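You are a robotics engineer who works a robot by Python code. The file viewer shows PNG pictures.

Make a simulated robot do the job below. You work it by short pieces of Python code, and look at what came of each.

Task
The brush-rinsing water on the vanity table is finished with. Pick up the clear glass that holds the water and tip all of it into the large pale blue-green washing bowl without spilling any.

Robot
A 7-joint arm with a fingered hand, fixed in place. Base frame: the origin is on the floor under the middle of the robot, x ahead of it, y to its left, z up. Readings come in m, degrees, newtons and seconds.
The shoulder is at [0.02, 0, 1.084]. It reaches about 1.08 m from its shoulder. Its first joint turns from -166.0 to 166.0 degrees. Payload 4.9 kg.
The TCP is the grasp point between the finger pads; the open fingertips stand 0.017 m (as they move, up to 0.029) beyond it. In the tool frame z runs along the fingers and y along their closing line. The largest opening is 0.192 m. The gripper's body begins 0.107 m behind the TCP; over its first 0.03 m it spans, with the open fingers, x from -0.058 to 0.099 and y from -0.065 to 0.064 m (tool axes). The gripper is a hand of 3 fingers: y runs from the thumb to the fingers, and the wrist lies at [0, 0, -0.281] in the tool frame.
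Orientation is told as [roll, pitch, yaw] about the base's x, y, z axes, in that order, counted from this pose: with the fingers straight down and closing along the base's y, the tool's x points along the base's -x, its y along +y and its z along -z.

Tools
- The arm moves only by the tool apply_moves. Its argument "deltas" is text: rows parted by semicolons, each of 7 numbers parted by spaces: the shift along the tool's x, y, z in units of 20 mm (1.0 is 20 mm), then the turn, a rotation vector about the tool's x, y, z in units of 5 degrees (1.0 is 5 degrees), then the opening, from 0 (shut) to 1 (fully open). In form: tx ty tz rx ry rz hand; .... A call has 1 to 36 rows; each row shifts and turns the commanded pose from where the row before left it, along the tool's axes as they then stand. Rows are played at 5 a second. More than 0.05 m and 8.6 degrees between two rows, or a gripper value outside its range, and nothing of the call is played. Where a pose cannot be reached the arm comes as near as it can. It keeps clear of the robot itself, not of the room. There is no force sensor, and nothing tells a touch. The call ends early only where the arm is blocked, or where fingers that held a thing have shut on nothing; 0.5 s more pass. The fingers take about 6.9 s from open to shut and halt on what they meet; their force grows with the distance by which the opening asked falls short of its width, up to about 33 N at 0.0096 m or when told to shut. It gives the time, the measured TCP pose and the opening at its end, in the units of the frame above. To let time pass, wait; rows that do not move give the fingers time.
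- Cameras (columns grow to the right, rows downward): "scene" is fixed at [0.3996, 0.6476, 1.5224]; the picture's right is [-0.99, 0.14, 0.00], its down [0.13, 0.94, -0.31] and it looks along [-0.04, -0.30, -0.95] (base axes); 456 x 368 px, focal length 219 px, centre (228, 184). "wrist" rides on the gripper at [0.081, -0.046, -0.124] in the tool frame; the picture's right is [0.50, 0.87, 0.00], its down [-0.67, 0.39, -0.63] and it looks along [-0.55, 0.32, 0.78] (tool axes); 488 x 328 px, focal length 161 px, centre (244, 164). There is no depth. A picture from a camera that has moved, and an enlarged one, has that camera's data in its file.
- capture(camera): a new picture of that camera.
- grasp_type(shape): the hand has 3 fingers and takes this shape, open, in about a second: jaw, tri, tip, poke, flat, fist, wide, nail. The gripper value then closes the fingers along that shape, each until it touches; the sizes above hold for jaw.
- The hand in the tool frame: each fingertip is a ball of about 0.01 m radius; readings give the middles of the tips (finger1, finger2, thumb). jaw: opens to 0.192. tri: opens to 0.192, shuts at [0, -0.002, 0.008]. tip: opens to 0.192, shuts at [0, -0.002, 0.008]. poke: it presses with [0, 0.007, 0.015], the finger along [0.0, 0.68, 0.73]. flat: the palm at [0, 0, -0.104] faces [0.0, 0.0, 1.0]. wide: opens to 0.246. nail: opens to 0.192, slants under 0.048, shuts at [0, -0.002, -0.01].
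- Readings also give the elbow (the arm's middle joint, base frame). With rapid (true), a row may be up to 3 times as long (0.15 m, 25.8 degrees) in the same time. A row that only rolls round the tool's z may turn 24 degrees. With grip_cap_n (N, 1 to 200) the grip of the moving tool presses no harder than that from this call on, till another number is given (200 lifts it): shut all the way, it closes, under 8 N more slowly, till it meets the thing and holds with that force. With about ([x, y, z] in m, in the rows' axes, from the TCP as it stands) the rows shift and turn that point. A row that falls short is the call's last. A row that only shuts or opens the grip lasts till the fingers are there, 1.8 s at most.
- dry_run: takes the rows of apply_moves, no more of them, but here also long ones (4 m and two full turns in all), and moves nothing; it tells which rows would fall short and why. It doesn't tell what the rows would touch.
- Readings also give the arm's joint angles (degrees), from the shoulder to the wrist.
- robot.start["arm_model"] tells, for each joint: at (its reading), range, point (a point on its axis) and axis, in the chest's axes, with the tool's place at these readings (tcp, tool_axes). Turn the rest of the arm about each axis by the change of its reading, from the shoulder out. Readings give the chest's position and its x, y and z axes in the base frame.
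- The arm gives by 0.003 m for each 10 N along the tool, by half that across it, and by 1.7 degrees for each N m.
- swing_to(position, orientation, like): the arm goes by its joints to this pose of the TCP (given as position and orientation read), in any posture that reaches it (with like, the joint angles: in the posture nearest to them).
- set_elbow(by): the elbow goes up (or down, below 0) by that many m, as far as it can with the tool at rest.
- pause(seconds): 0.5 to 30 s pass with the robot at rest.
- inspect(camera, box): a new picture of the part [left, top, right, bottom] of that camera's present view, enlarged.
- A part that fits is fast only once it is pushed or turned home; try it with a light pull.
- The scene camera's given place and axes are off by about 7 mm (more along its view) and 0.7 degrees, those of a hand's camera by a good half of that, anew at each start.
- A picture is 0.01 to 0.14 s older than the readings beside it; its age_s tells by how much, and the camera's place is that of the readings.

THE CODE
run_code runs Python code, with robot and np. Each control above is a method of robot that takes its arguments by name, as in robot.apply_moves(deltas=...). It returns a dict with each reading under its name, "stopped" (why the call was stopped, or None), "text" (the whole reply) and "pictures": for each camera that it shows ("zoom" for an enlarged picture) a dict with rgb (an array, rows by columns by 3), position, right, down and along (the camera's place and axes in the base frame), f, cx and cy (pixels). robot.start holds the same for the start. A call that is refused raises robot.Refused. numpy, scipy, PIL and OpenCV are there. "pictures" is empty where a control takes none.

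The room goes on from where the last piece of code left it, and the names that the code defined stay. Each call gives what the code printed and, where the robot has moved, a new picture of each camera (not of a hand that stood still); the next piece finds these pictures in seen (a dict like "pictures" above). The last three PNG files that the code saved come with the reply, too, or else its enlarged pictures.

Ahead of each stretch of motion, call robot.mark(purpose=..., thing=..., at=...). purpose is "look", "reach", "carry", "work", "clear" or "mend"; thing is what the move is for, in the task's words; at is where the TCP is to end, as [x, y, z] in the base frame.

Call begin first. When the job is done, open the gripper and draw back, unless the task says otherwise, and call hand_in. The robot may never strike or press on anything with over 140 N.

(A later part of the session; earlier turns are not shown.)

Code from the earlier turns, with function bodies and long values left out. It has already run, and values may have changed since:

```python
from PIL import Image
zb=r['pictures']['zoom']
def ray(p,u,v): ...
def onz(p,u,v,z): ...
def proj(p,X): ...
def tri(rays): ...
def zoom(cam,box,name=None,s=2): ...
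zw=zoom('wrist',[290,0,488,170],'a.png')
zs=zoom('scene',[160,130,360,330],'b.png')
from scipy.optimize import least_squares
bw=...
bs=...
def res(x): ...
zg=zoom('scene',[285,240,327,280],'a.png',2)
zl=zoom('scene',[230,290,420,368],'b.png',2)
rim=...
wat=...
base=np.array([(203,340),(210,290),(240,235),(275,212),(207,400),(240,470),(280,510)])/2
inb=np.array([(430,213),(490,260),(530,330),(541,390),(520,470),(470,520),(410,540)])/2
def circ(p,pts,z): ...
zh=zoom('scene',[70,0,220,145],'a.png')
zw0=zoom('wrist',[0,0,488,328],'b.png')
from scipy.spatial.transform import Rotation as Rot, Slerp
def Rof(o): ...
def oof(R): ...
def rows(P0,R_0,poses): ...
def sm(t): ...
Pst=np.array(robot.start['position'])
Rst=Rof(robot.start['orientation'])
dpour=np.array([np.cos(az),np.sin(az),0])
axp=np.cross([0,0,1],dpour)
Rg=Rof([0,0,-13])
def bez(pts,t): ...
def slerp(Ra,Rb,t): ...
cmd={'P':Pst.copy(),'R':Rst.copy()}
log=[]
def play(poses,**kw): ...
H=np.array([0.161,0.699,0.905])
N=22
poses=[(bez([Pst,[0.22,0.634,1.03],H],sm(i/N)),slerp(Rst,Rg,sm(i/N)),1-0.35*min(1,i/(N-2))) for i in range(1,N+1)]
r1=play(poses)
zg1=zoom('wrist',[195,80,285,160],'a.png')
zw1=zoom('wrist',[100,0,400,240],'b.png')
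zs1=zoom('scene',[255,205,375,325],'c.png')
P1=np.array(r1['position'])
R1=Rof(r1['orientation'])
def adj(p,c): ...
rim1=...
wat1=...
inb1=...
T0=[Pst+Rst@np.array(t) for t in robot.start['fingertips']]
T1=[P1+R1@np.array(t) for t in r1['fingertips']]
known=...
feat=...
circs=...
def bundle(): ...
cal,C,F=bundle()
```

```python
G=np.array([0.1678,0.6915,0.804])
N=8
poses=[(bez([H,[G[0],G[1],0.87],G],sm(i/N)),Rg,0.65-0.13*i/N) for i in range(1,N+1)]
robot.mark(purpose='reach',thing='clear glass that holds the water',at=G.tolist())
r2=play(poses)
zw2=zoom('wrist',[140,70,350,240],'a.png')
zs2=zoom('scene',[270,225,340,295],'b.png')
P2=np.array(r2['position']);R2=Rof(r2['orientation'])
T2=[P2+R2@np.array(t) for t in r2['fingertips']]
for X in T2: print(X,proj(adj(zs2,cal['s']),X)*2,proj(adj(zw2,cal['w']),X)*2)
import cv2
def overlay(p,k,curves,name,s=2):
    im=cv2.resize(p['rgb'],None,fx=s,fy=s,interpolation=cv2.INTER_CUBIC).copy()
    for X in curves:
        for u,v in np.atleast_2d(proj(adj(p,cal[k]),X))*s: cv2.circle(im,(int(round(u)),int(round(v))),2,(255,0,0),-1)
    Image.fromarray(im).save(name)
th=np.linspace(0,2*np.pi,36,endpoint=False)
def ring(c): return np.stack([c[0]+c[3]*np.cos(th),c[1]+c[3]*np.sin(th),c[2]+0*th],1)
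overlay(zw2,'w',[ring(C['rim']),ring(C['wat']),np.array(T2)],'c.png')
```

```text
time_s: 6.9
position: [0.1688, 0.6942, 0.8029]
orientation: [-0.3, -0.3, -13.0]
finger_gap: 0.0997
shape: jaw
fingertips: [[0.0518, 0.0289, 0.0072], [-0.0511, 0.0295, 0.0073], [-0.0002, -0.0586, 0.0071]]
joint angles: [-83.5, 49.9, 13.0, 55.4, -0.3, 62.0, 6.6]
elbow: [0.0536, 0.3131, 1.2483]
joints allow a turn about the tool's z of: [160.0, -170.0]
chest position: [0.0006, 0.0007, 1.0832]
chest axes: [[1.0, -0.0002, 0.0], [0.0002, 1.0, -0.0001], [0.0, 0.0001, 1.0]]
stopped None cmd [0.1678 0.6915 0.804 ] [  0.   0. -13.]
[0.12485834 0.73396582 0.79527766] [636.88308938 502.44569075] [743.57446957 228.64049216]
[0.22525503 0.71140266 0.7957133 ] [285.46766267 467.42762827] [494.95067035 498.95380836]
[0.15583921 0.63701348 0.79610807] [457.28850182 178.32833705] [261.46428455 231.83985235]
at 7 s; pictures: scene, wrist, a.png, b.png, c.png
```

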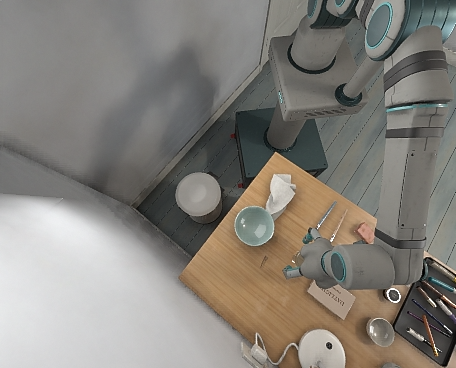

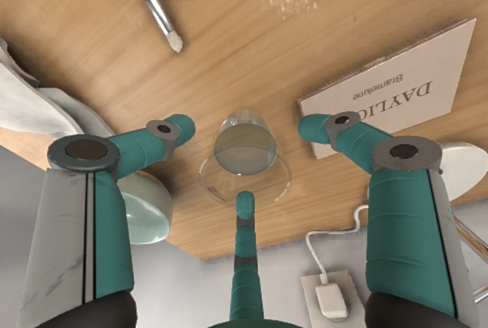

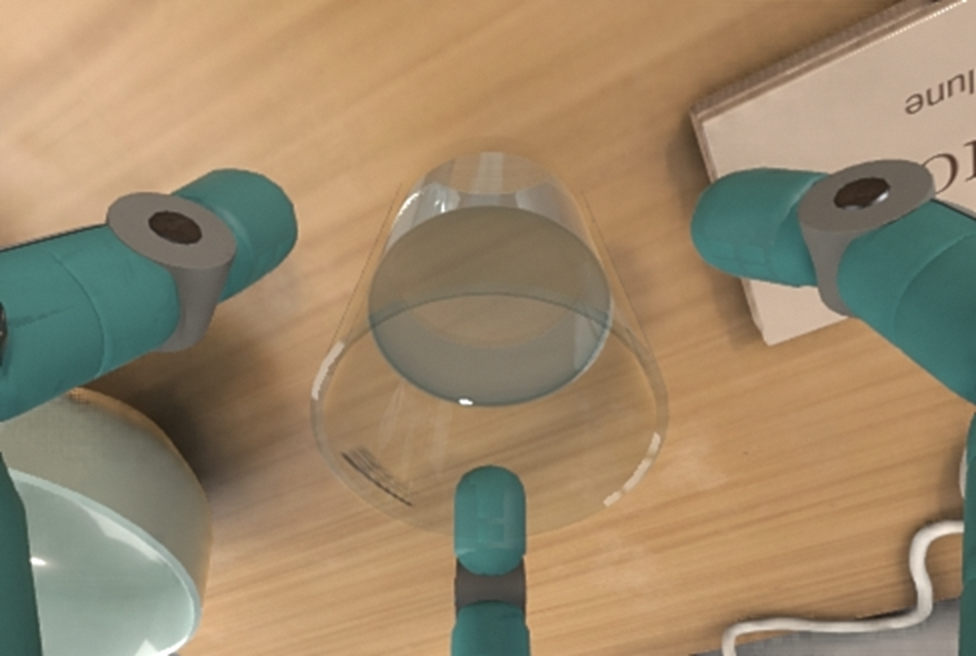

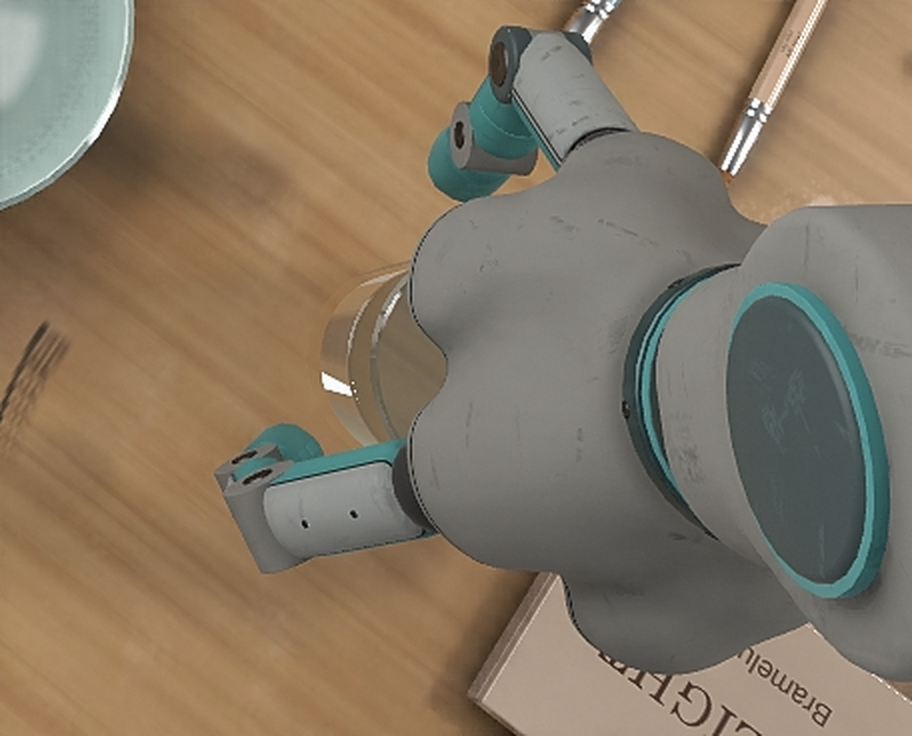

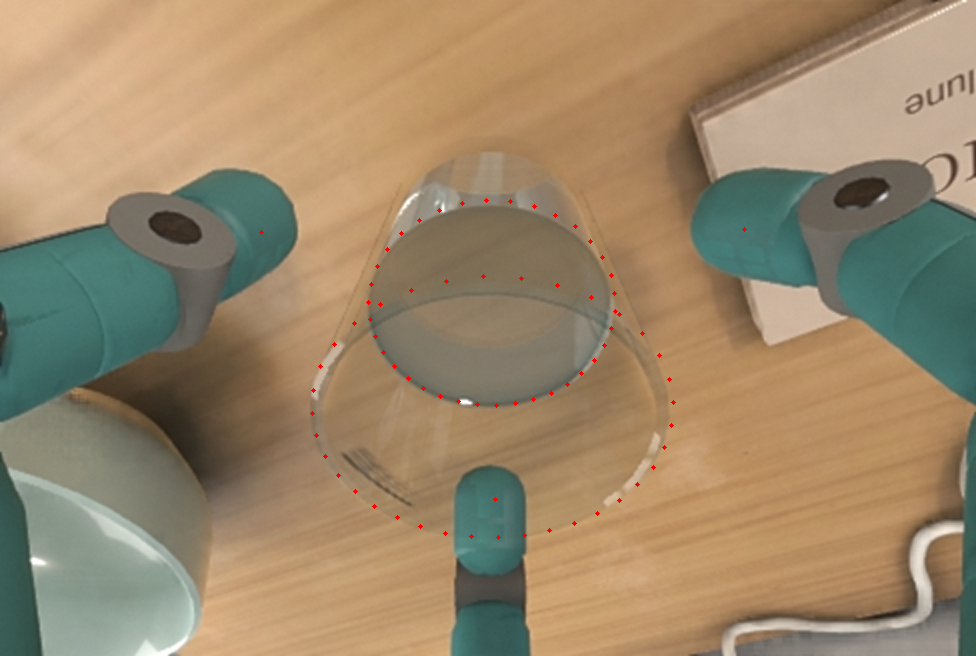

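```python
rim2=np.array([(310,405),(318,370),(340,340),(400,305),(490,291),(580,306),(640,345),(668,410),(655,462),(610,507),(550,531),(420,527),(350,485),(320,445)])/2
wat2=np.array([(369,305),(385,255),(430,218),(490,206),(550,218),(595,255),(612,305),(595,358),(550,394),(490,406),(430,394),(385,358)])/2
circs+=[('rim','w',zw2,rim2),('wat','w',zw2,wat2)]
feat['pal1'].append(('w',zw2,(694,118)));feat['pal2'].append(('w',zw2,(768,345)));feat['m1'].append(('w',zw2,(343,454)));feat['m2'].append(('w',zw2,(412,506)))
known+=[('w',zw2,(740,220),T2[0]),('w',zw2,(490,499),T2[1]),('w',zw2,(250,222),T2[2]),('s',zs2,(463,167),T2[2]),('s',zs2,(286,459),T2[1])]
cal,C,F=bundle()
robot.mark(purpose='reach',thing='clear glass that holds the water',at=G.tolist())
r3=play([(G,Rg,0.0)],grip_cap_n=22)
zw3=zoom('wrist',[140,70,350,240],'a.png')
zs3=zoom('scene',[270,225,340,295],'b.png')
```

```text
cost 19.87255730333292 269 max 1.706939266962658
s [-0.0014 -0.0058 -0.0026] [-0.19 -0.75 -0.45]
w [-0.0023 -0.0043  0.0102] [-0.02  0.13 -0.28]
bowl [0.3104 0.5657 0.8008 0.0651]
rim [0.169  0.6929 0.8268 0.0356]
wat [0.169  0.6929 0.7863 0.0307]
inb [0.169  0.6929 0.7543 0.0302]
sd [0.001  0.0009 0.0012 0.0004 0.0008 0.0007 0.0012 0.0003 0.0014 0.0003
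 0.0022 0.0005]
pal1 [0.1173 0.7329 0.7491]
pal2 [0.1724 0.7887 0.7549]
pal3 [0.0797 0.8789 0.7562]
pal4 [0.0241 0.8238 0.7552]
brush [0.1116 0.6155 0.7524]
m1 [0.2814 0.6657 0.7417]
m2 [0.3055 0.6998 0.7418]
corner [0.5793 0.697  0.7412]
time_s: 9.8
position: [0.1688, 0.694, 0.8033]
orientation: [-0.2, -0.2, -13.0]
finger_gap: 0.0651
shape: jaw
fingertips: [[0.033, 0.0191, 0.0071], [-0.0368, 0.0214, 0.0069], [-0.0006, -0.0404, 0.0066]]
joint angles: [-83.5, 49.8, 13.0, 55.5, -0.3, 62.0, 6.6]
elbow: [0.0536, 0.3131, 1.2483]
joints allow a turn about the tool's z of: [160.0, -170.0]
chest position: [0.0006, 0.0007, 1.0832]
chest axes: [[1.0, -0.0002, 0.0], [0.0002, 1.0, -0.0002], [0.0, 0.0002, 1.0]]
stopped None cmd [0.1678 0.6915 0.804 ] [  0.   0. -13.]
at 10 s; pictures: scene, wrist, a.png, b.png
```

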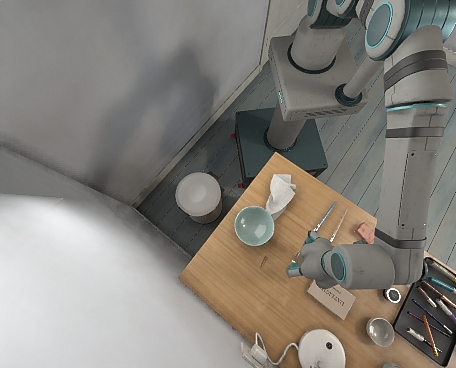

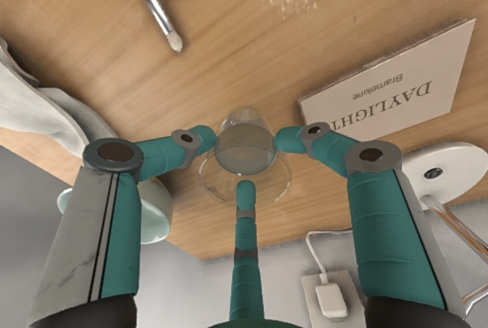

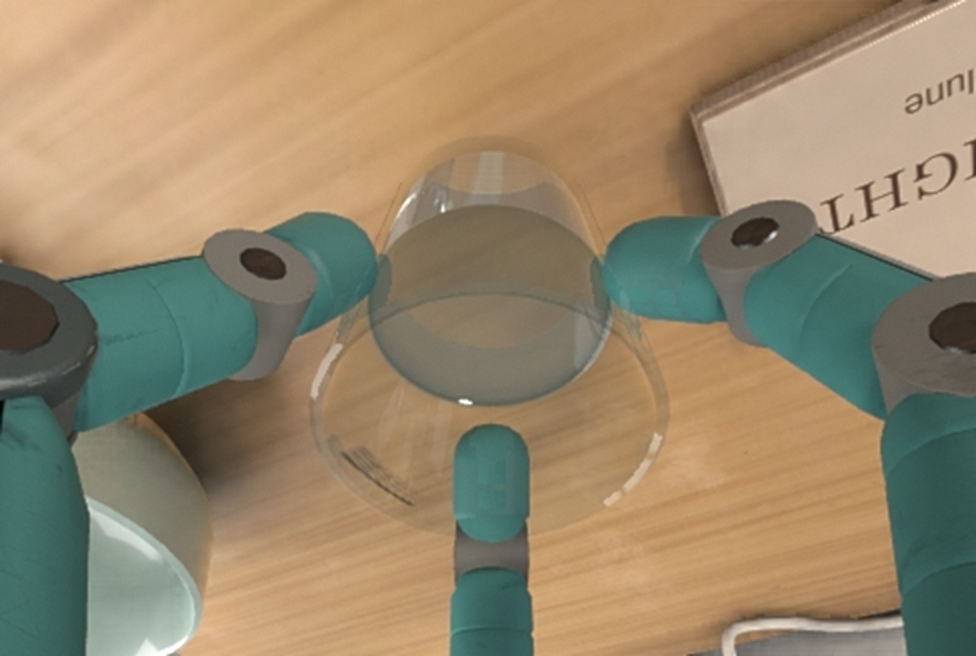

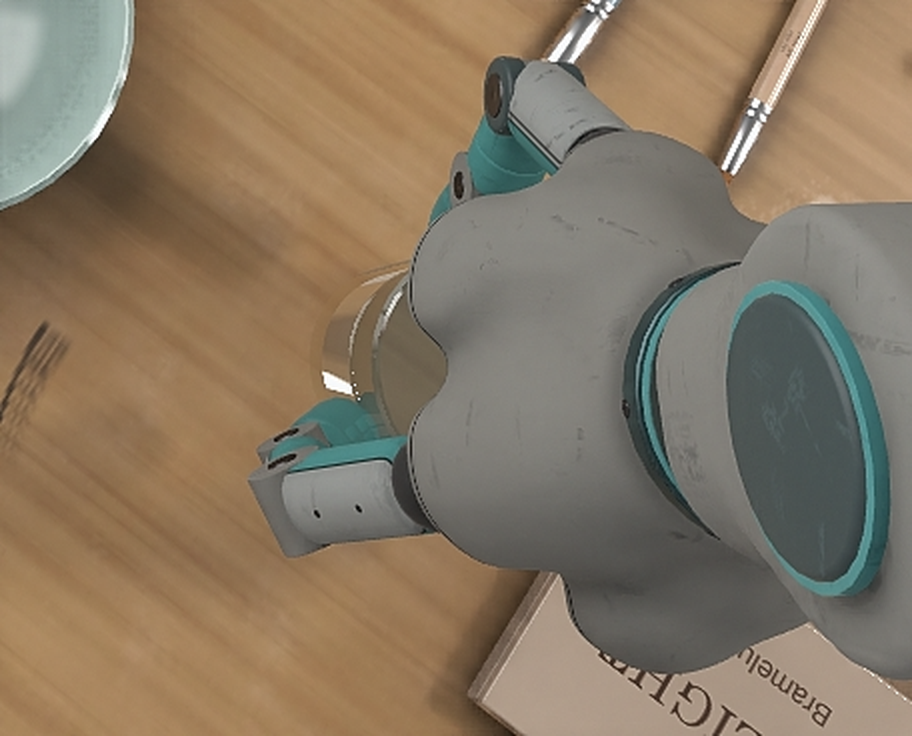

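```python
B=np.array(C['bowl'][:3]);RB=0.0655;ZT=0.7415
e=np.array([-.866,-.5,0]);gc=np.array([-.0015,-.0005,0])
lip_t=gc+e*0.0356+[0,0,-0.0235]
# volume kept against tilt
xs,ys,zs_=np.meshgrid(np.linspace(-.034,.034,90),np.linspace(-.034,.034,90),np.linspace(0,.0725,100),indexing='ij')
ins=np.hypot(xs,ys)<0.0295+(0.0335-0.0295)*zs_/.0725;dv=(.068/89)**2*.0725/99*1e6
print('water ml',(ins&(zs_<.032)).sum()*dv)
print([(a,round((ins&(zs_*np.cos(np.radians(a))-xs*np.sin(np.radians(a))<.0725*np.cos(np.radians(a))-.0335*np.sin(np.radians(a)))).sum()*dv)) for a in range(40,95,5)])
pts=[];tag=[]
for a in (30,150,270):
    u=np.array([np.cos(np.radians(a)),np.sin(np.radians(a)),0])
    ch=[(.041,.007,.011),(.057,-.008,.013),(.080,-.042,.016),(.05,-.1,.015)]
    for p,q in zip(ch[:-1],ch[1:]):
        for t in np.linspace(0,1,6):
            r_,z_,ra=np.array(p)*(1-t)+np.array(q)*t;pts.append([*(u*r_+[0,0,z_]),ra]);tag.append('finger')
for t in th:
    u=np.array([np.cos(t),np.sin(t),0])
    for z_ in np.linspace(-.104,-.17,6): pts.append([*(u*.066+[0,0,z_]),0]);tag.append('body')
    for z_ in np.linspace(-.17,-.34,8): pts.append([*(u*.06+[0,0,z_]),0]);tag.append('body')
    for s_ in np.linspace(0,1,16): pts.append([*(gc+u*(.0357-.003*s_)+[0,0,-.0235+.086*s_]),0]);tag.append('glass')
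pts=np.array(pts);tag=np.array(tag)
prof=np.array([(RB*np.sqrt(1-(s*.85)**2),B[2]-s*(B[2]-ZT)) for s in np.linspace(0,1,25)])
def clear(P,R):
    X=P+pts[:,:3]@R.T;r_=np.hypot(X[:,0]-B[0],X[:,1]-B[1])
    d=np.hypot(r_[:,None]-prof[:,0],X[:,2:3]-prof[:,1]).min(1)-pts[:,3]
    return {k:round(float(d[tag==k].min()),3) for k in ('glass','finger','body')},round(float((X[:,2]-pts[:,3]).min()-ZT),3)
from scipy.interpolate import PchipInterpolator as PI
A_=[42,53,65,80,90,100,108]
fs=PI(A_,[-.030,-.022,-.019,-.016,-.012,-.003,.004]);fh=PI(A_,[.056,.048,.039,.036,.042,.050,.057])
def Rt(a): return Rot.from_rotvec(axp*np.radians(a)).as_matrix()@Rg
off=np.zeros(3)
def pourpose(a):
    R=Rt(a);return (B+dpour*float(fs(a))+[0,0,float(fh(a))]-R@lip_t+off,R,0.0)
for a in (42,48,53,60,70,80,85,90,95,100,105,108): print(a,np.round(pourpose(a)[0],3),clear(*pourpose(a)[:2]))
Pp=pourpose(42)[0];N=20
carry=[]
for i in range(1,N+1):
    t=sm(i/N);a=42*sm(np.clip((i/N-.2)/.8,0,1))
    carry.append((bez([G,G+[0,0,.075],Pp-dpour*.06+[0,0,.003],Pp],t),Rt(a),0.0))
    print(i,round(a),np.round(carry[-1][0],3),clear(*carry[-1][:2]))
print(robot.dry_run(deltas=rows(cmd['P'],cmd['R'],carry+[pourpose(a) for a in np.linspace(47,108,14)]))['text'])
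```

```text
water ml 93.39945884804361
[(40, 135), (45, 118), (50, 99), (55, 79), (60, 61), (65, 44), (70, 30), (75, 18), (80, 8), (85, 1), (90, 0)]
42 [0.257 0.616 0.864] ({'glass': 0.013, 'finger': 0.034, 'body': 0.099}, 0.053)
48 [0.261 0.611 0.864] ({'glass': 0.013, 'finger': 0.033, 'body': 0.085}, 0.056)
53 [0.264 0.609 0.864] ({'glass': 0.014, 'finger': 0.032, 'body': 0.074}, 0.058)
60 [0.267 0.606 0.863] ({'glass': 0.016, 'finger': 0.029, 'body': 0.057}, 0.061)
70 [0.272 0.602 0.865] ({'glass': 0.021, 'finger': 0.025, 'body': 0.038}, 0.07)
80 [0.277 0.597 0.869] ({'glass': 0.029, 'finger': 0.021, 'body': 0.022}, 0.08)
85 [0.28  0.593 0.874] ({'glass': 0.035, 'finger': 0.021, 'body': 0.017}, 0.076)
90 [0.284 0.59  0.88 ] ({'glass': 0.044, 'finger': 0.023, 'body': 0.013}, 0.072)
95 [0.29  0.585 0.886] ({'glass': 0.052, 'finger': 0.026, 'body': 0.011}, 0.055)
100 [0.296 0.579 0.892] ({'glass': 0.062, 'finger': 0.028, 'body': 0.01}, 0.032)
105 [0.302 0.573 0.897] ({'glass': 0.071, 'finger': 0.031, 'body': 0.008}, 0.01)
108 [0.305 0.57  0.9  ] ({'glass': 0.077, 'finger': 0.032, 'body': 0.008}, -0.003)
1 0 [0.168 0.691 0.806] ({'glass': 0.088, 'finger': 0.089, 'body': 0.124}, 0.002)
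2 0 [0.168 0.691 0.81 ] ({'glass': 0.088, 'finger': 0.09, 'body': 0.127}, 0.006)
3 0 [0.168 0.691 0.817] ({'glass': 0.088, 'finger': 0.091, 'body': 0.133}, 0.013)
4 0 [0.169 0.69  0.825] ({'glass': 0.087, 'finger': 0.092, 'body': 0.14}, 0.021)
5 0 [0.171 0.689 0.833] ({'glass': 0.086, 'finger': 0.093, 'body': 0.146}, 0.029)
6 2 [0.174 0.687 0.841] ({'glass': 0.083, 'finger': 0.093, 'body': 0.15}, 0.036)
7 4 [0.177 0.684 0.849] ({'glass': 0.08, 'finger': 0.092, 'body': 0.153}, 0.043)
8 7 [0.182 0.68  0.855] ({'glass': 0.076, 'finger': 0.089, 'body': 0.153}, 0.048)
9 10 [0.189 0.675 0.86 ] ({'glass': 0.071, 'finger': 0.085, 'body': 0.151}, 0.051)
10 13 [0.196 0.669 0.863] ({'glass': 0.066, 'finger': 0.079, 'body': 0.149}, 0.053)
11 17 [0.204 0.662 0.865] ({'glass': 0.059, 'finger': 0.072, 'body': 0.145}, 0.054)
12 21 [0.212 0.655 0.866] ({'glass': 0.052, 'finger': 0.065, 'body': 0.142}, 0.054)
13 25 [0.22  0.648 0.867] ({'glass': 0.044, 'finger': 0.058, 'body': 0.138}, 0.054)
14 29 [0.228 0.641 0.866] ({'glass': 0.036, 'finger': 0.051, 'body': 0.133}, 0.054)
15 32 [0.236 0.634 0.866] ({'glass': 0.03, 'finger': 0.045, 'body': 0.127}, 0.053)
16 35 [0.243 0.628 0.865] ({'glass': 0.024, 'finger': 0.04, 'body': 0.119}, 0.053)
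17 38 [0.249 0.623 0.865] ({'glass': 0.019, 'finger': 0.037, 'body': 0.11}, 0.053)
18 40 [0.253 0.619 0.865] ({'glass': 0.016, 'finger': 0.035, 'body': 0.104}, 0.053)
19 42 [0.256 0.616 0.864] ({'glass': 0.014, 'finger': 0.034, 'body': 0.1}, 0.053)
20 42 [0.257 0.616 0.864] ({'glass': 0.013, 'finger': 0.034, 'body': 0.099}, 0.053)
every row is in reach
fingertips at the last pose, as now bent (base frame): [[0.309, 0.568, 0.938], [0.321, 0.607, 0.882], [0.272, 0.555, 0.882]]
at 10 s; pictures: scene, wrist
```

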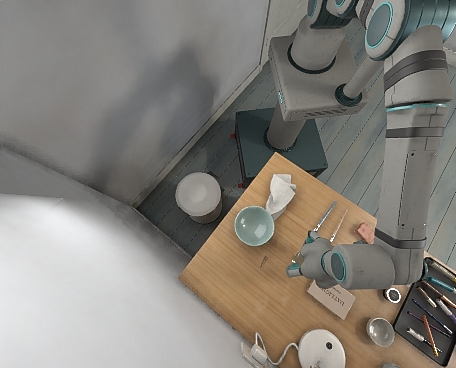

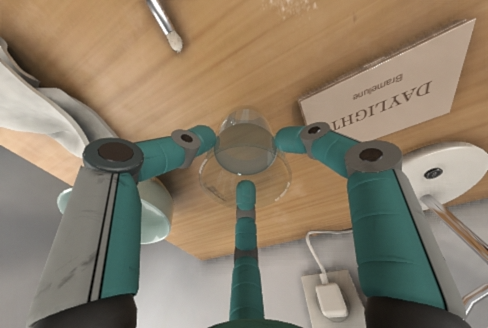

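```python
A_=[40,53,65,80,90,100,108]
fs=PI(A_,[-.031,-.022,-.019,-.016,-.011,-.002,.005]);fh=PI(A_,[.060,.049,.040,.038,.045,.055,.063])
Pp=pourpose(40)[0];N=20
carry=[]
for i in range(1,N+1):
    t=sm(i/N);a=40*sm(np.clip((i/N-.2)/.8,0,1))
    carry.append((bez([G,G+[0,0,.075],Pp-dpour*.06+[0,0,.003],Pp],t),Rt(a),0.0))
robot.mark(purpose='carry',thing='clear glass that holds the water',at=Pp.tolist())
r4=play(carry)
def glassrings(P,R):
    return [P+np.stack([gc[0]+r_*np.cos(th),gc[1]+r_*np.sin(th),z_+0*th],1)@R.T for r_,z_ in ((.0356,-.0235),(.0302,.049))]
def look(r,sb=[215,185,315,275]):
    P=np.array(r['position']);R=Rof(r['orientation'])
    a=zoom('wrist',[140,70,350,240]);b=zoom('scene',sb)
    overlay(a,'w',glassrings(P,R)+[ring(C['bowl'])],'a.png');overlay(b,'s',[ring(C['bowl']),P+R@lip_t],'b.png')
    L=P+R@lip_t-B;print('tilt',np.degrees(np.arccos(-R[2,2])),'lip along,side,up',L@dpour,L@axp,L[2],clear(P,R))
    return a,b
zw4,zs4=look(r4)
```

```text
time_s: 14.9
position: [0.2563, 0.6169, 0.8644]
orientation: [22.7, 33.9, -6.3]
finger_gap: 0.0651
shape: jaw
fingertips: [[0.0331, 0.0191, 0.0065], [-0.0368, 0.0214, 0.0069], [-0.0006, -0.0404, 0.0066]]
joint angles: [-57.6, 32.3, 20.2, 69.8, 47.3, 59.3, -44.9]
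elbow: [0.1625, 0.2245, 1.3181]
joints allow a turn about the tool's z of: [210.0, -130.0]
chest position: [0.0007, 0.0007, 1.0832]
chest axes: [[1.0, -0.0002, -0.0001], [0.0002, 1.0, -0.0002], [0.0001, 0.0002, 1.0]]
stopped None cmd [0.2556 0.6164 0.8667] [22.8 33.8 -6. ]
tilt 40.029093825951755 lip along,side,up -0.030866238230592084 0.0006386304964405128 0.057657611146530785 ({'glass': 0.013, 'finger': 0.035, 'body': 0.103}, 0.053)
at 15 s; pictures: scene, wrist, a.png, b.png
```

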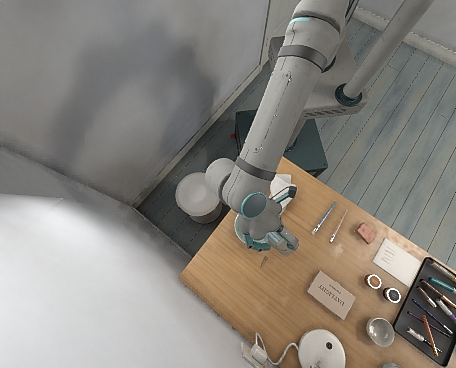

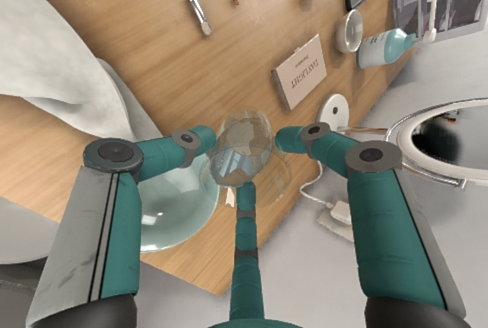

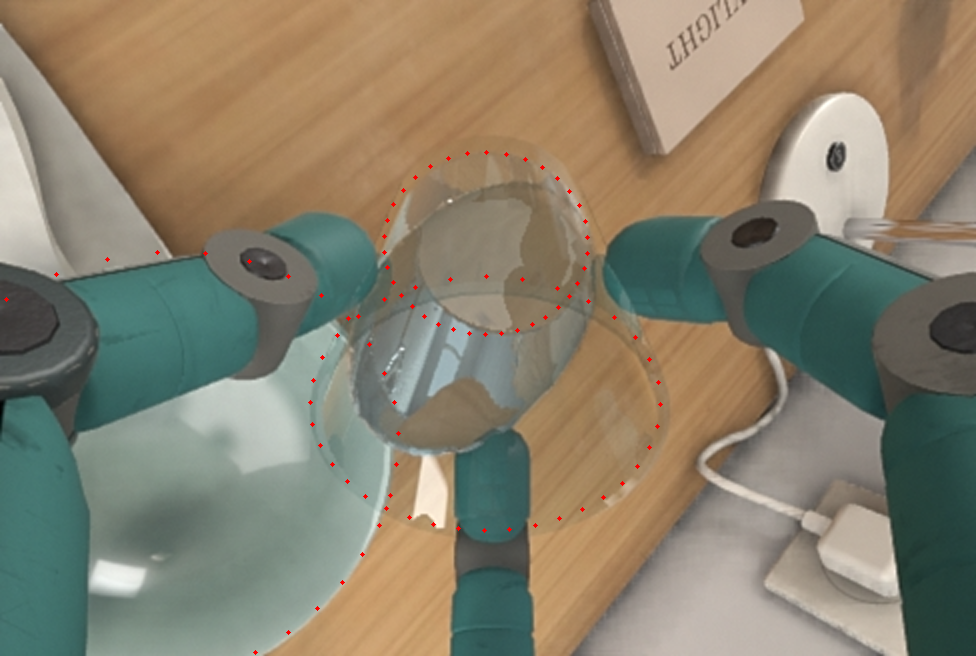

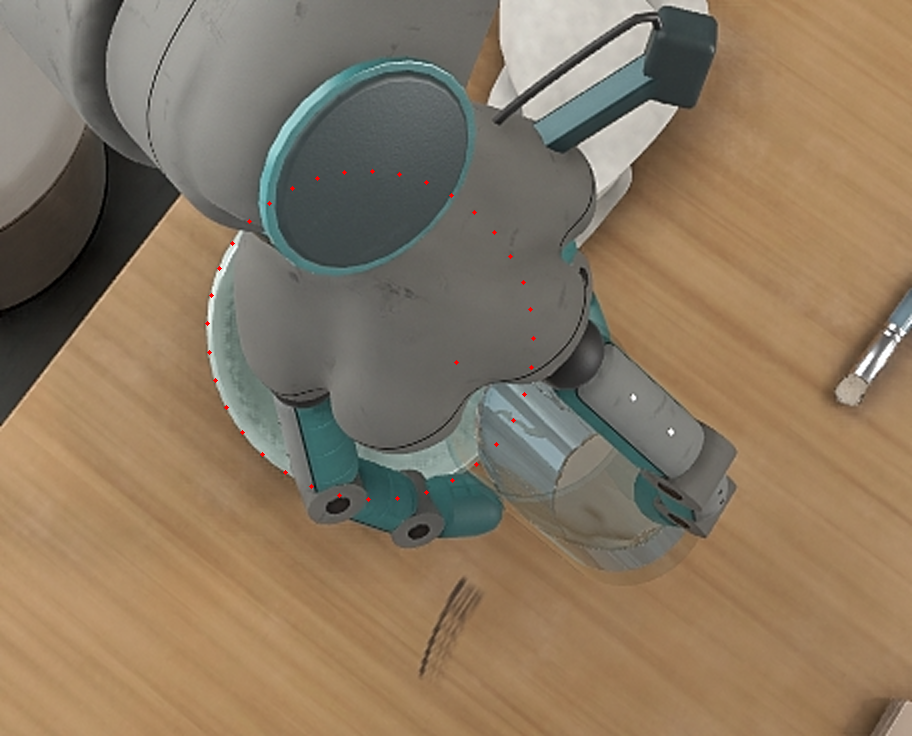

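```python
off=np.array([-.0005,-.0005,.001])
steps=np.r_[1,2,2.5,2.5,[2]*19,1.5,.5];angs=40+np.cumsum(steps);print(angs)
poses=[pourpose(a) for a in angs]
robot.mark(purpose='work',thing='tip the water from the glass into the pale blue-green washing bowl',at=poses[-1][0].tolist())
r5=play(poses)
zw5,zs5=look(r5)
```

```text
[41.  43.  45.5 48.  50.  52.  54.  56.  58.  60.  62.  64.  66.  68.
 70.  72.  74.  76.  78.  80.  82.  84.  86.  87.5 88. ]
time_s: 20.6
position: [0.2833, 0.592, 0.8791]
orientation: [85.8, 59.9, 43.5]
finger_gap: 0.0647
shape: jaw
fingertips: [[0.033, 0.0199, 0.0067], [-0.0368, 0.0214, 0.0069], [-0.0006, -0.0404, 0.0066]]
joint angles: [-41.1, 52.2, 24.2, 56.7, 84.4, 92.9, -73.4]
elbow: [0.2668, 0.2169, 1.1991]
joints allow a turn about the tool's z of: [240.0, -100.0]
chest position: [0.0007, 0.0006, 1.0832]
chest axes: [[1.0, -0.0002, -0.0001], [0.0002, 1.0, -0.0001], [0.0001, 0.0001, 1.0]]
stopped None cmd [0.2826 0.5903 0.8814] [86.  59.9 43.5]
tilt 87.89506732162259 lip along,side,up -0.012850924072412593 0.0011366566717024927 0.04199667915025085 ({'glass': 0.042, 'finger': 0.024, 'body': 0.016}, 0.075)
at 21 s; pictures: scene, wrist, a.png, b.png
```

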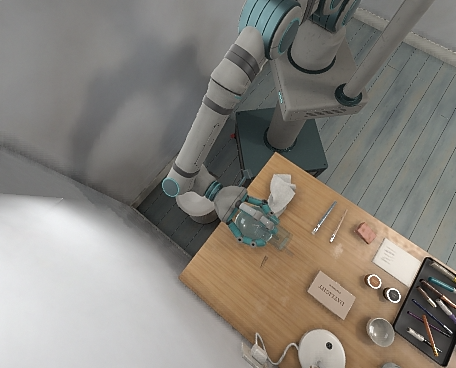

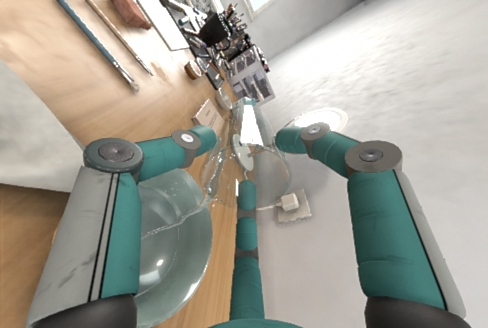

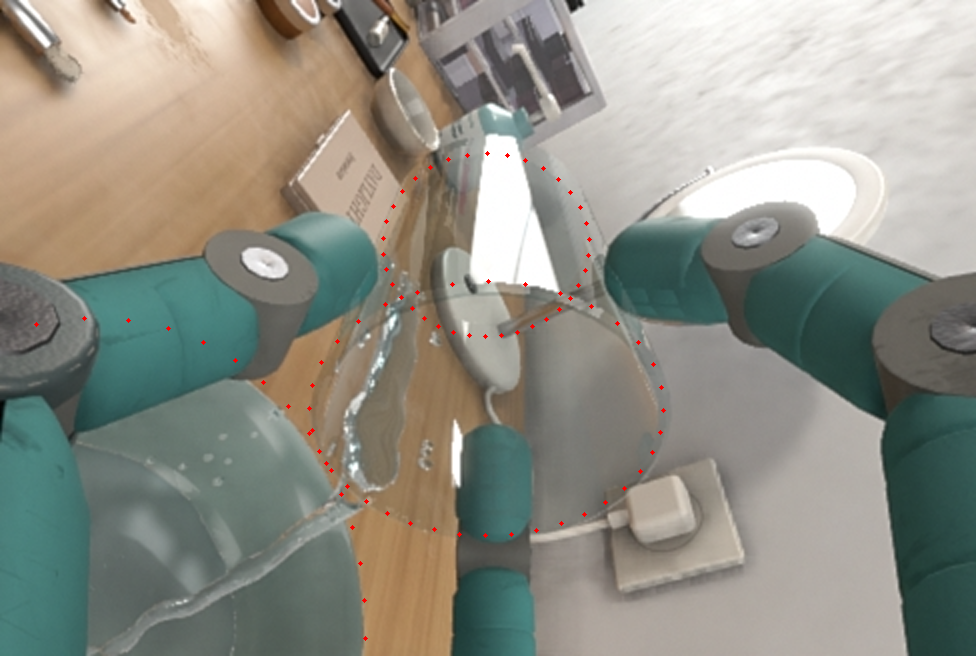

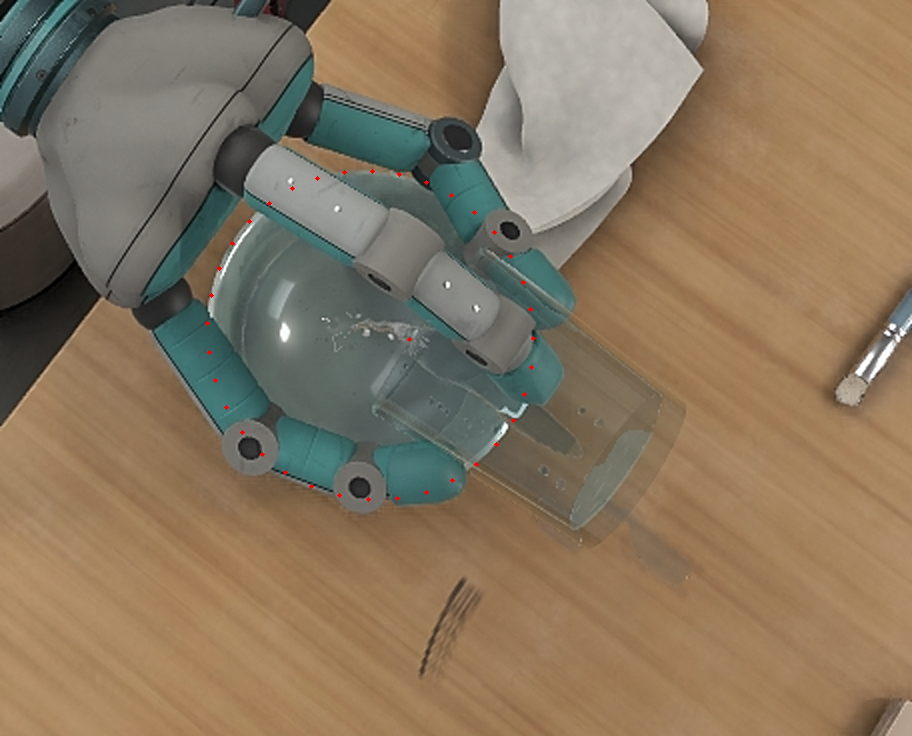

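```python
zp=zoom('scene',[272,238,304,264],'c.png')
off=np.array([-.0005,-.001,.002])
angs=88+np.cumsum([1,2,3,3,3,3,2.5,1.5,1]);poses=[pourpose(a) for a in angs]+[pourpose(108)]*8
r6=play(poses)
zw6,zs6=look(r6)
```

```text
time_s: 28.3
position: [0.3048, 0.5693, 0.9074]
orientation: [122.9, 55.3, 75.3]
finger_gap: 0.065
shape: jaw
fingertips: [[0.033, 0.0199, 0.0067], [-0.0368, 0.0214, 0.0069], [-0.0006, -0.0404, 0.0066]]
joint angles: [-38.2, 62.4, 23.3, 49.9, 96.6, 109.0, -73.2]
elbow: [0.2902, 0.2109, 1.1411]
joints allow a turn about the tool's z of: [240.0, -100.0]
chest position: [0.0007, 0.0006, 1.0832]
chest axes: [[1.0, -0.0002, -0.0001], [0.0002, 1.0, -0.0001], [0.0001, 0.0001, 1.0]]
stopped None cmd [0.3054 0.5685 0.9084] [123.   55.5  75.2]
tilt 108.01211541201235 lip along,side,up 0.00436622308446895 -0.0007146924544670001 0.06396331148143986 ({'glass': 0.082, 'finger': 0.039, 'body': 0.013}, 0.004)
at 28 s; pictures: scene, wrist, c.png, a.png, b.png
```

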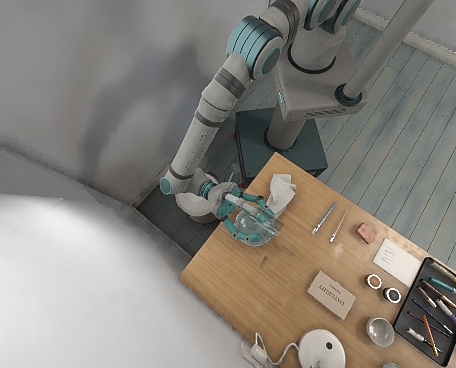

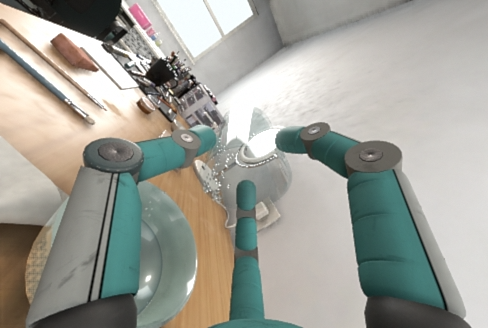

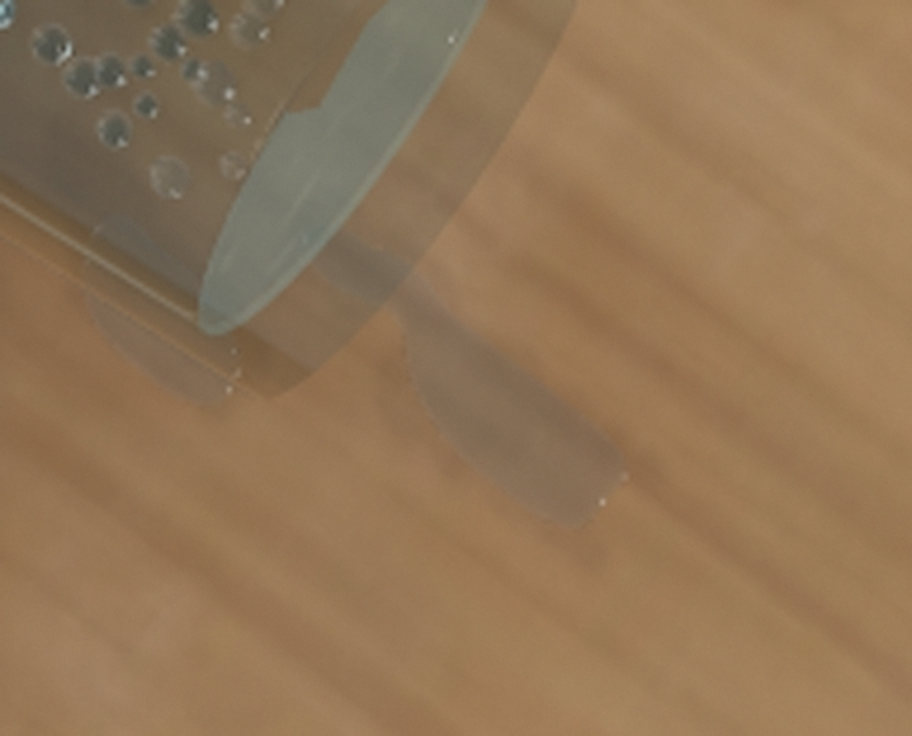

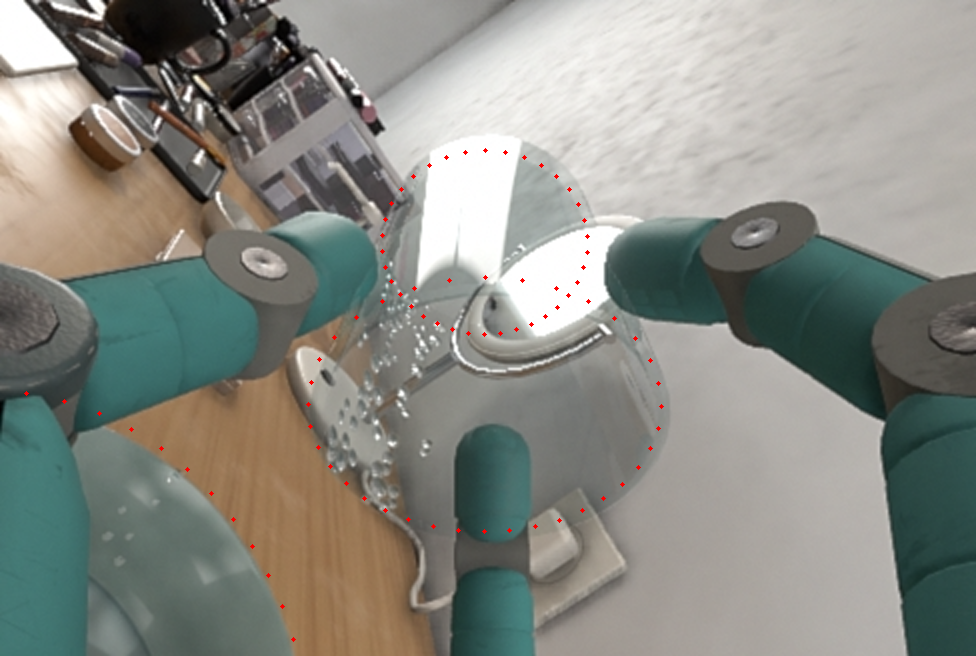

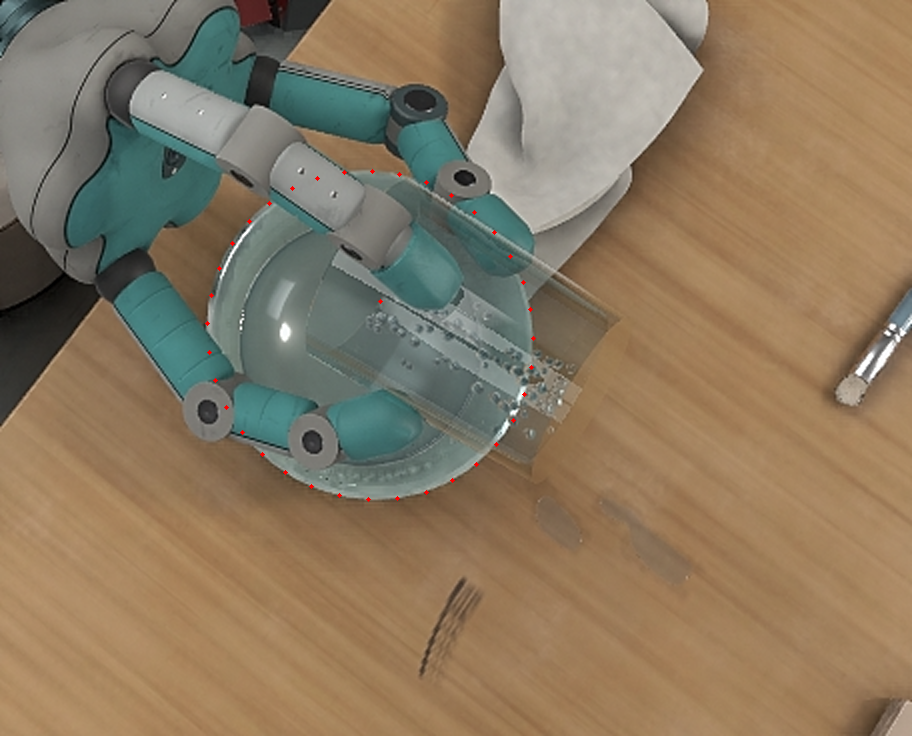

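```python
N=34
Gd=G+np.array([0,0,0.0002])
# one flowing path: unwind over the bowl, then on to the glass's old place
key=[(pourpose(a)[0]+[0,0,.006*min(1,(108-a)/30)],a) for a in np.linspace(108,45,64)]
Pq=key[-1][0]
for t in np.linspace(0,1,81)[1:]:
    key.append((bez([Pq,Pq-dpour*.06,Gd+[0,0,.075],Gd],t),45*(1-min(1,t/.85))**1.6))
KP=np.array([k[0] for k in key]);KA=np.array([k[1] for k in key])
s_=np.r_[0,np.cumsum(np.hypot(np.linalg.norm(np.diff(KP,axis=0),axis=1)/.013,np.diff(KA)/6))];s_/=s_[-1]
tt=np.linspace(0,1,N+1);v=np.minimum(1,np.minimum((tt[1:]-.5/N)/.15,(1-tt[1:]+.5/N)/.3));u=np.cumsum(v)/v.sum()
back=[(np.array([np.interp(x,s_,KP[:,j]) for j in range(3)]),Rt(np.interp(x,s_,KA)),0.0) for x in u]
cl=[clear(*b[:2]) for b in back]
print(np.round(np.interp(u,s_,KA)),min(min(c[0].values()) for c in cl),[c[1] for c in cl][-8:])
assert min(min(c[0].values()) for c in cl)>0.009
robot.mark(purpose='carry',thing='emptied clear glass, back to its place',at=Gd.tolist())
r7=play(back)
zw7=zoom('wrist',[140,70,350,240],'a.png')
zs7=zoom('scene',[215,185,335,295],'b.png')
```

```text
[108. 106. 104. 101.  97.  92.  87.  82.  76.  71.  65.  59.  53.  47.
  42.  38.  33.  29.  25.  21.  17.  13.   9.   6.   3.   1.   0.   0.
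   0.   0.   0.   0.   0.   0.] 0.015 [0.032, 0.024, 0.017, 0.011, 0.006, 0.003, 0.001, 0.0]
time_s: 35.6
position: [0.1683, 0.6925, 0.8034]
orientation: [0.2, 0.0, -12.9]
finger_gap: 0.0642
shape: jaw
fingertips: [[0.033, 0.0199, 0.0067], [-0.0368, 0.0214, 0.0069], [-0.0005, -0.0404, 0.007]]
joint angles: [-83.4, 48.7, 14.2, 55.4, 0.0, 61.5, 6.3]
elbow: [0.056, 0.3146, 1.2503]
joints allow a turn about the tool's z of: [160.0, -170.0]
chest position: [0.0006, 0.0007, 1.0832]
chest axes: [[1.0, -0.0002, 0.0], [0.0002, 1.0, -0.0002], [0.0, 0.0002, 1.0]]
stopped None cmd [0.1678 0.6915 0.8042] [  0.   0. -13.]
at 36 s; pictures: scene, wrist, a.png, b.png
```

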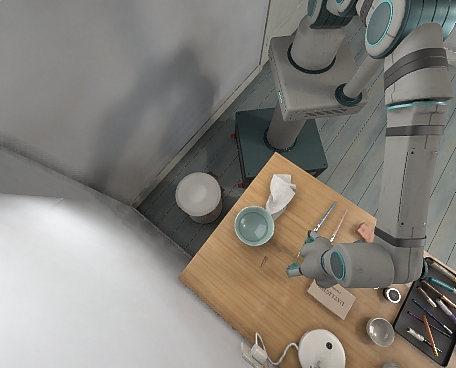

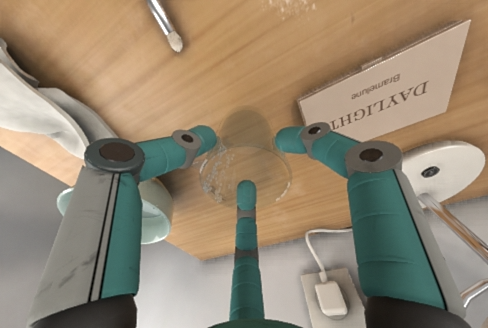

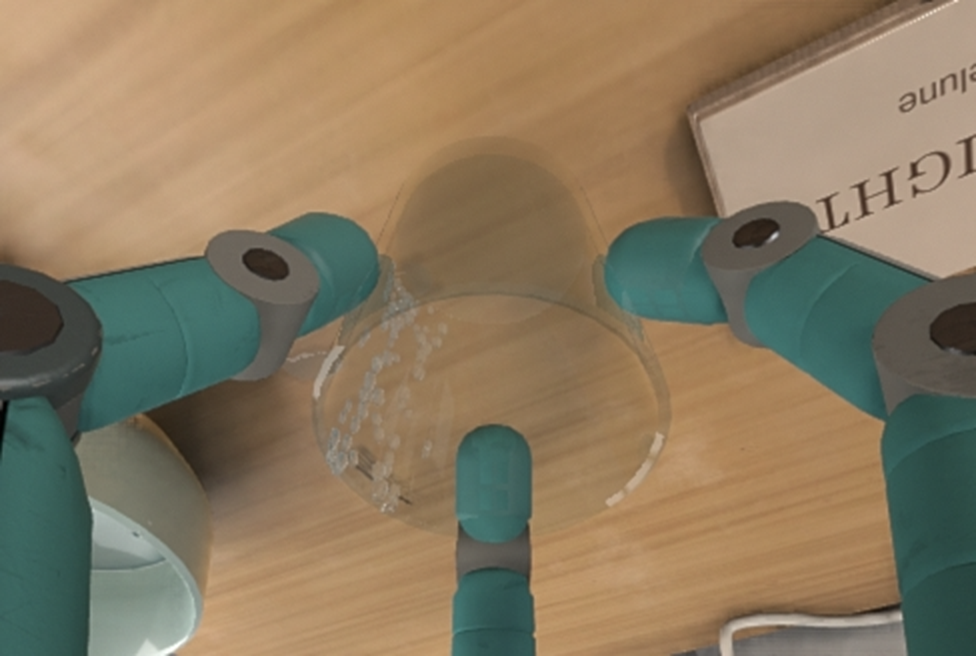

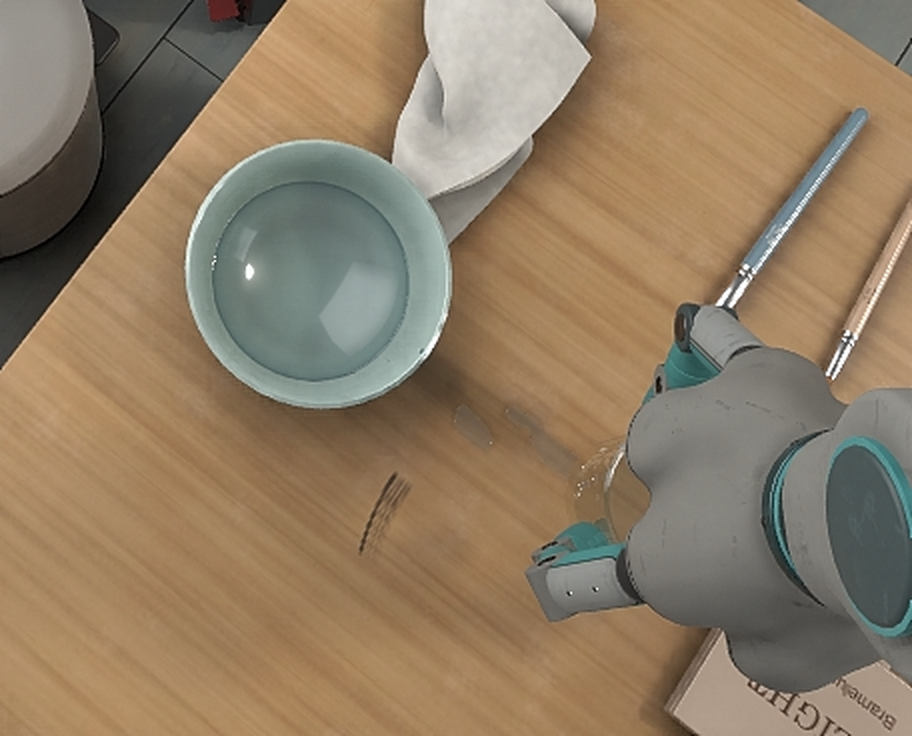

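```python
E=Gd+np.array([0,0,0.17]);N=10
robot.mark(purpose='clear',thing='emptied clear glass',at=E.tolist())
r8=play([(Gd,Rg,0.53)]+[(Gd+(E-Gd)*sm(i/N),Rg,0.53+0.27*i/N) for i in range(1,N+1)])
zw8=zoom('wrist',[130,20,340,190],'a.png')
zs8=zoom('scene',[215,185,335,295],'b.png')
zs9=zoom('scene',[270,235,325,277],'c.png')
```

```text
time_s: 39.1
position: [0.168, 0.6929, 0.975]
orientation: [0.2, 0.0, -12.9]
finger_gap: 0.1527
shape: jaw
fingertips: [[0.0737, 0.0432, 0.0077], [-0.0749, 0.0424, 0.0081], [0.0005, -0.0868, 0.0083]]
joint angles: [-83.4, 41.7, 7.8, 52.5, 0.0, 77.7, 6.3]
elbow: [0.0539, 0.2814, 1.305]
joints allow a turn about the tool's z of: [160.0, -170.0]
chest position: [0.0006, 0.0006, 1.0832]
chest axes: [[1.0, -0.0002, 0.0], [0.0002, 1.0, -0.0001], [0.0, 0.0001, 1.0]]
stopped None cmd [0.1678 0.6915 0.9742] [  0.   0. -13.]
at 39 s; pictures: scene, wrist, a.png, b.png, c.png
```

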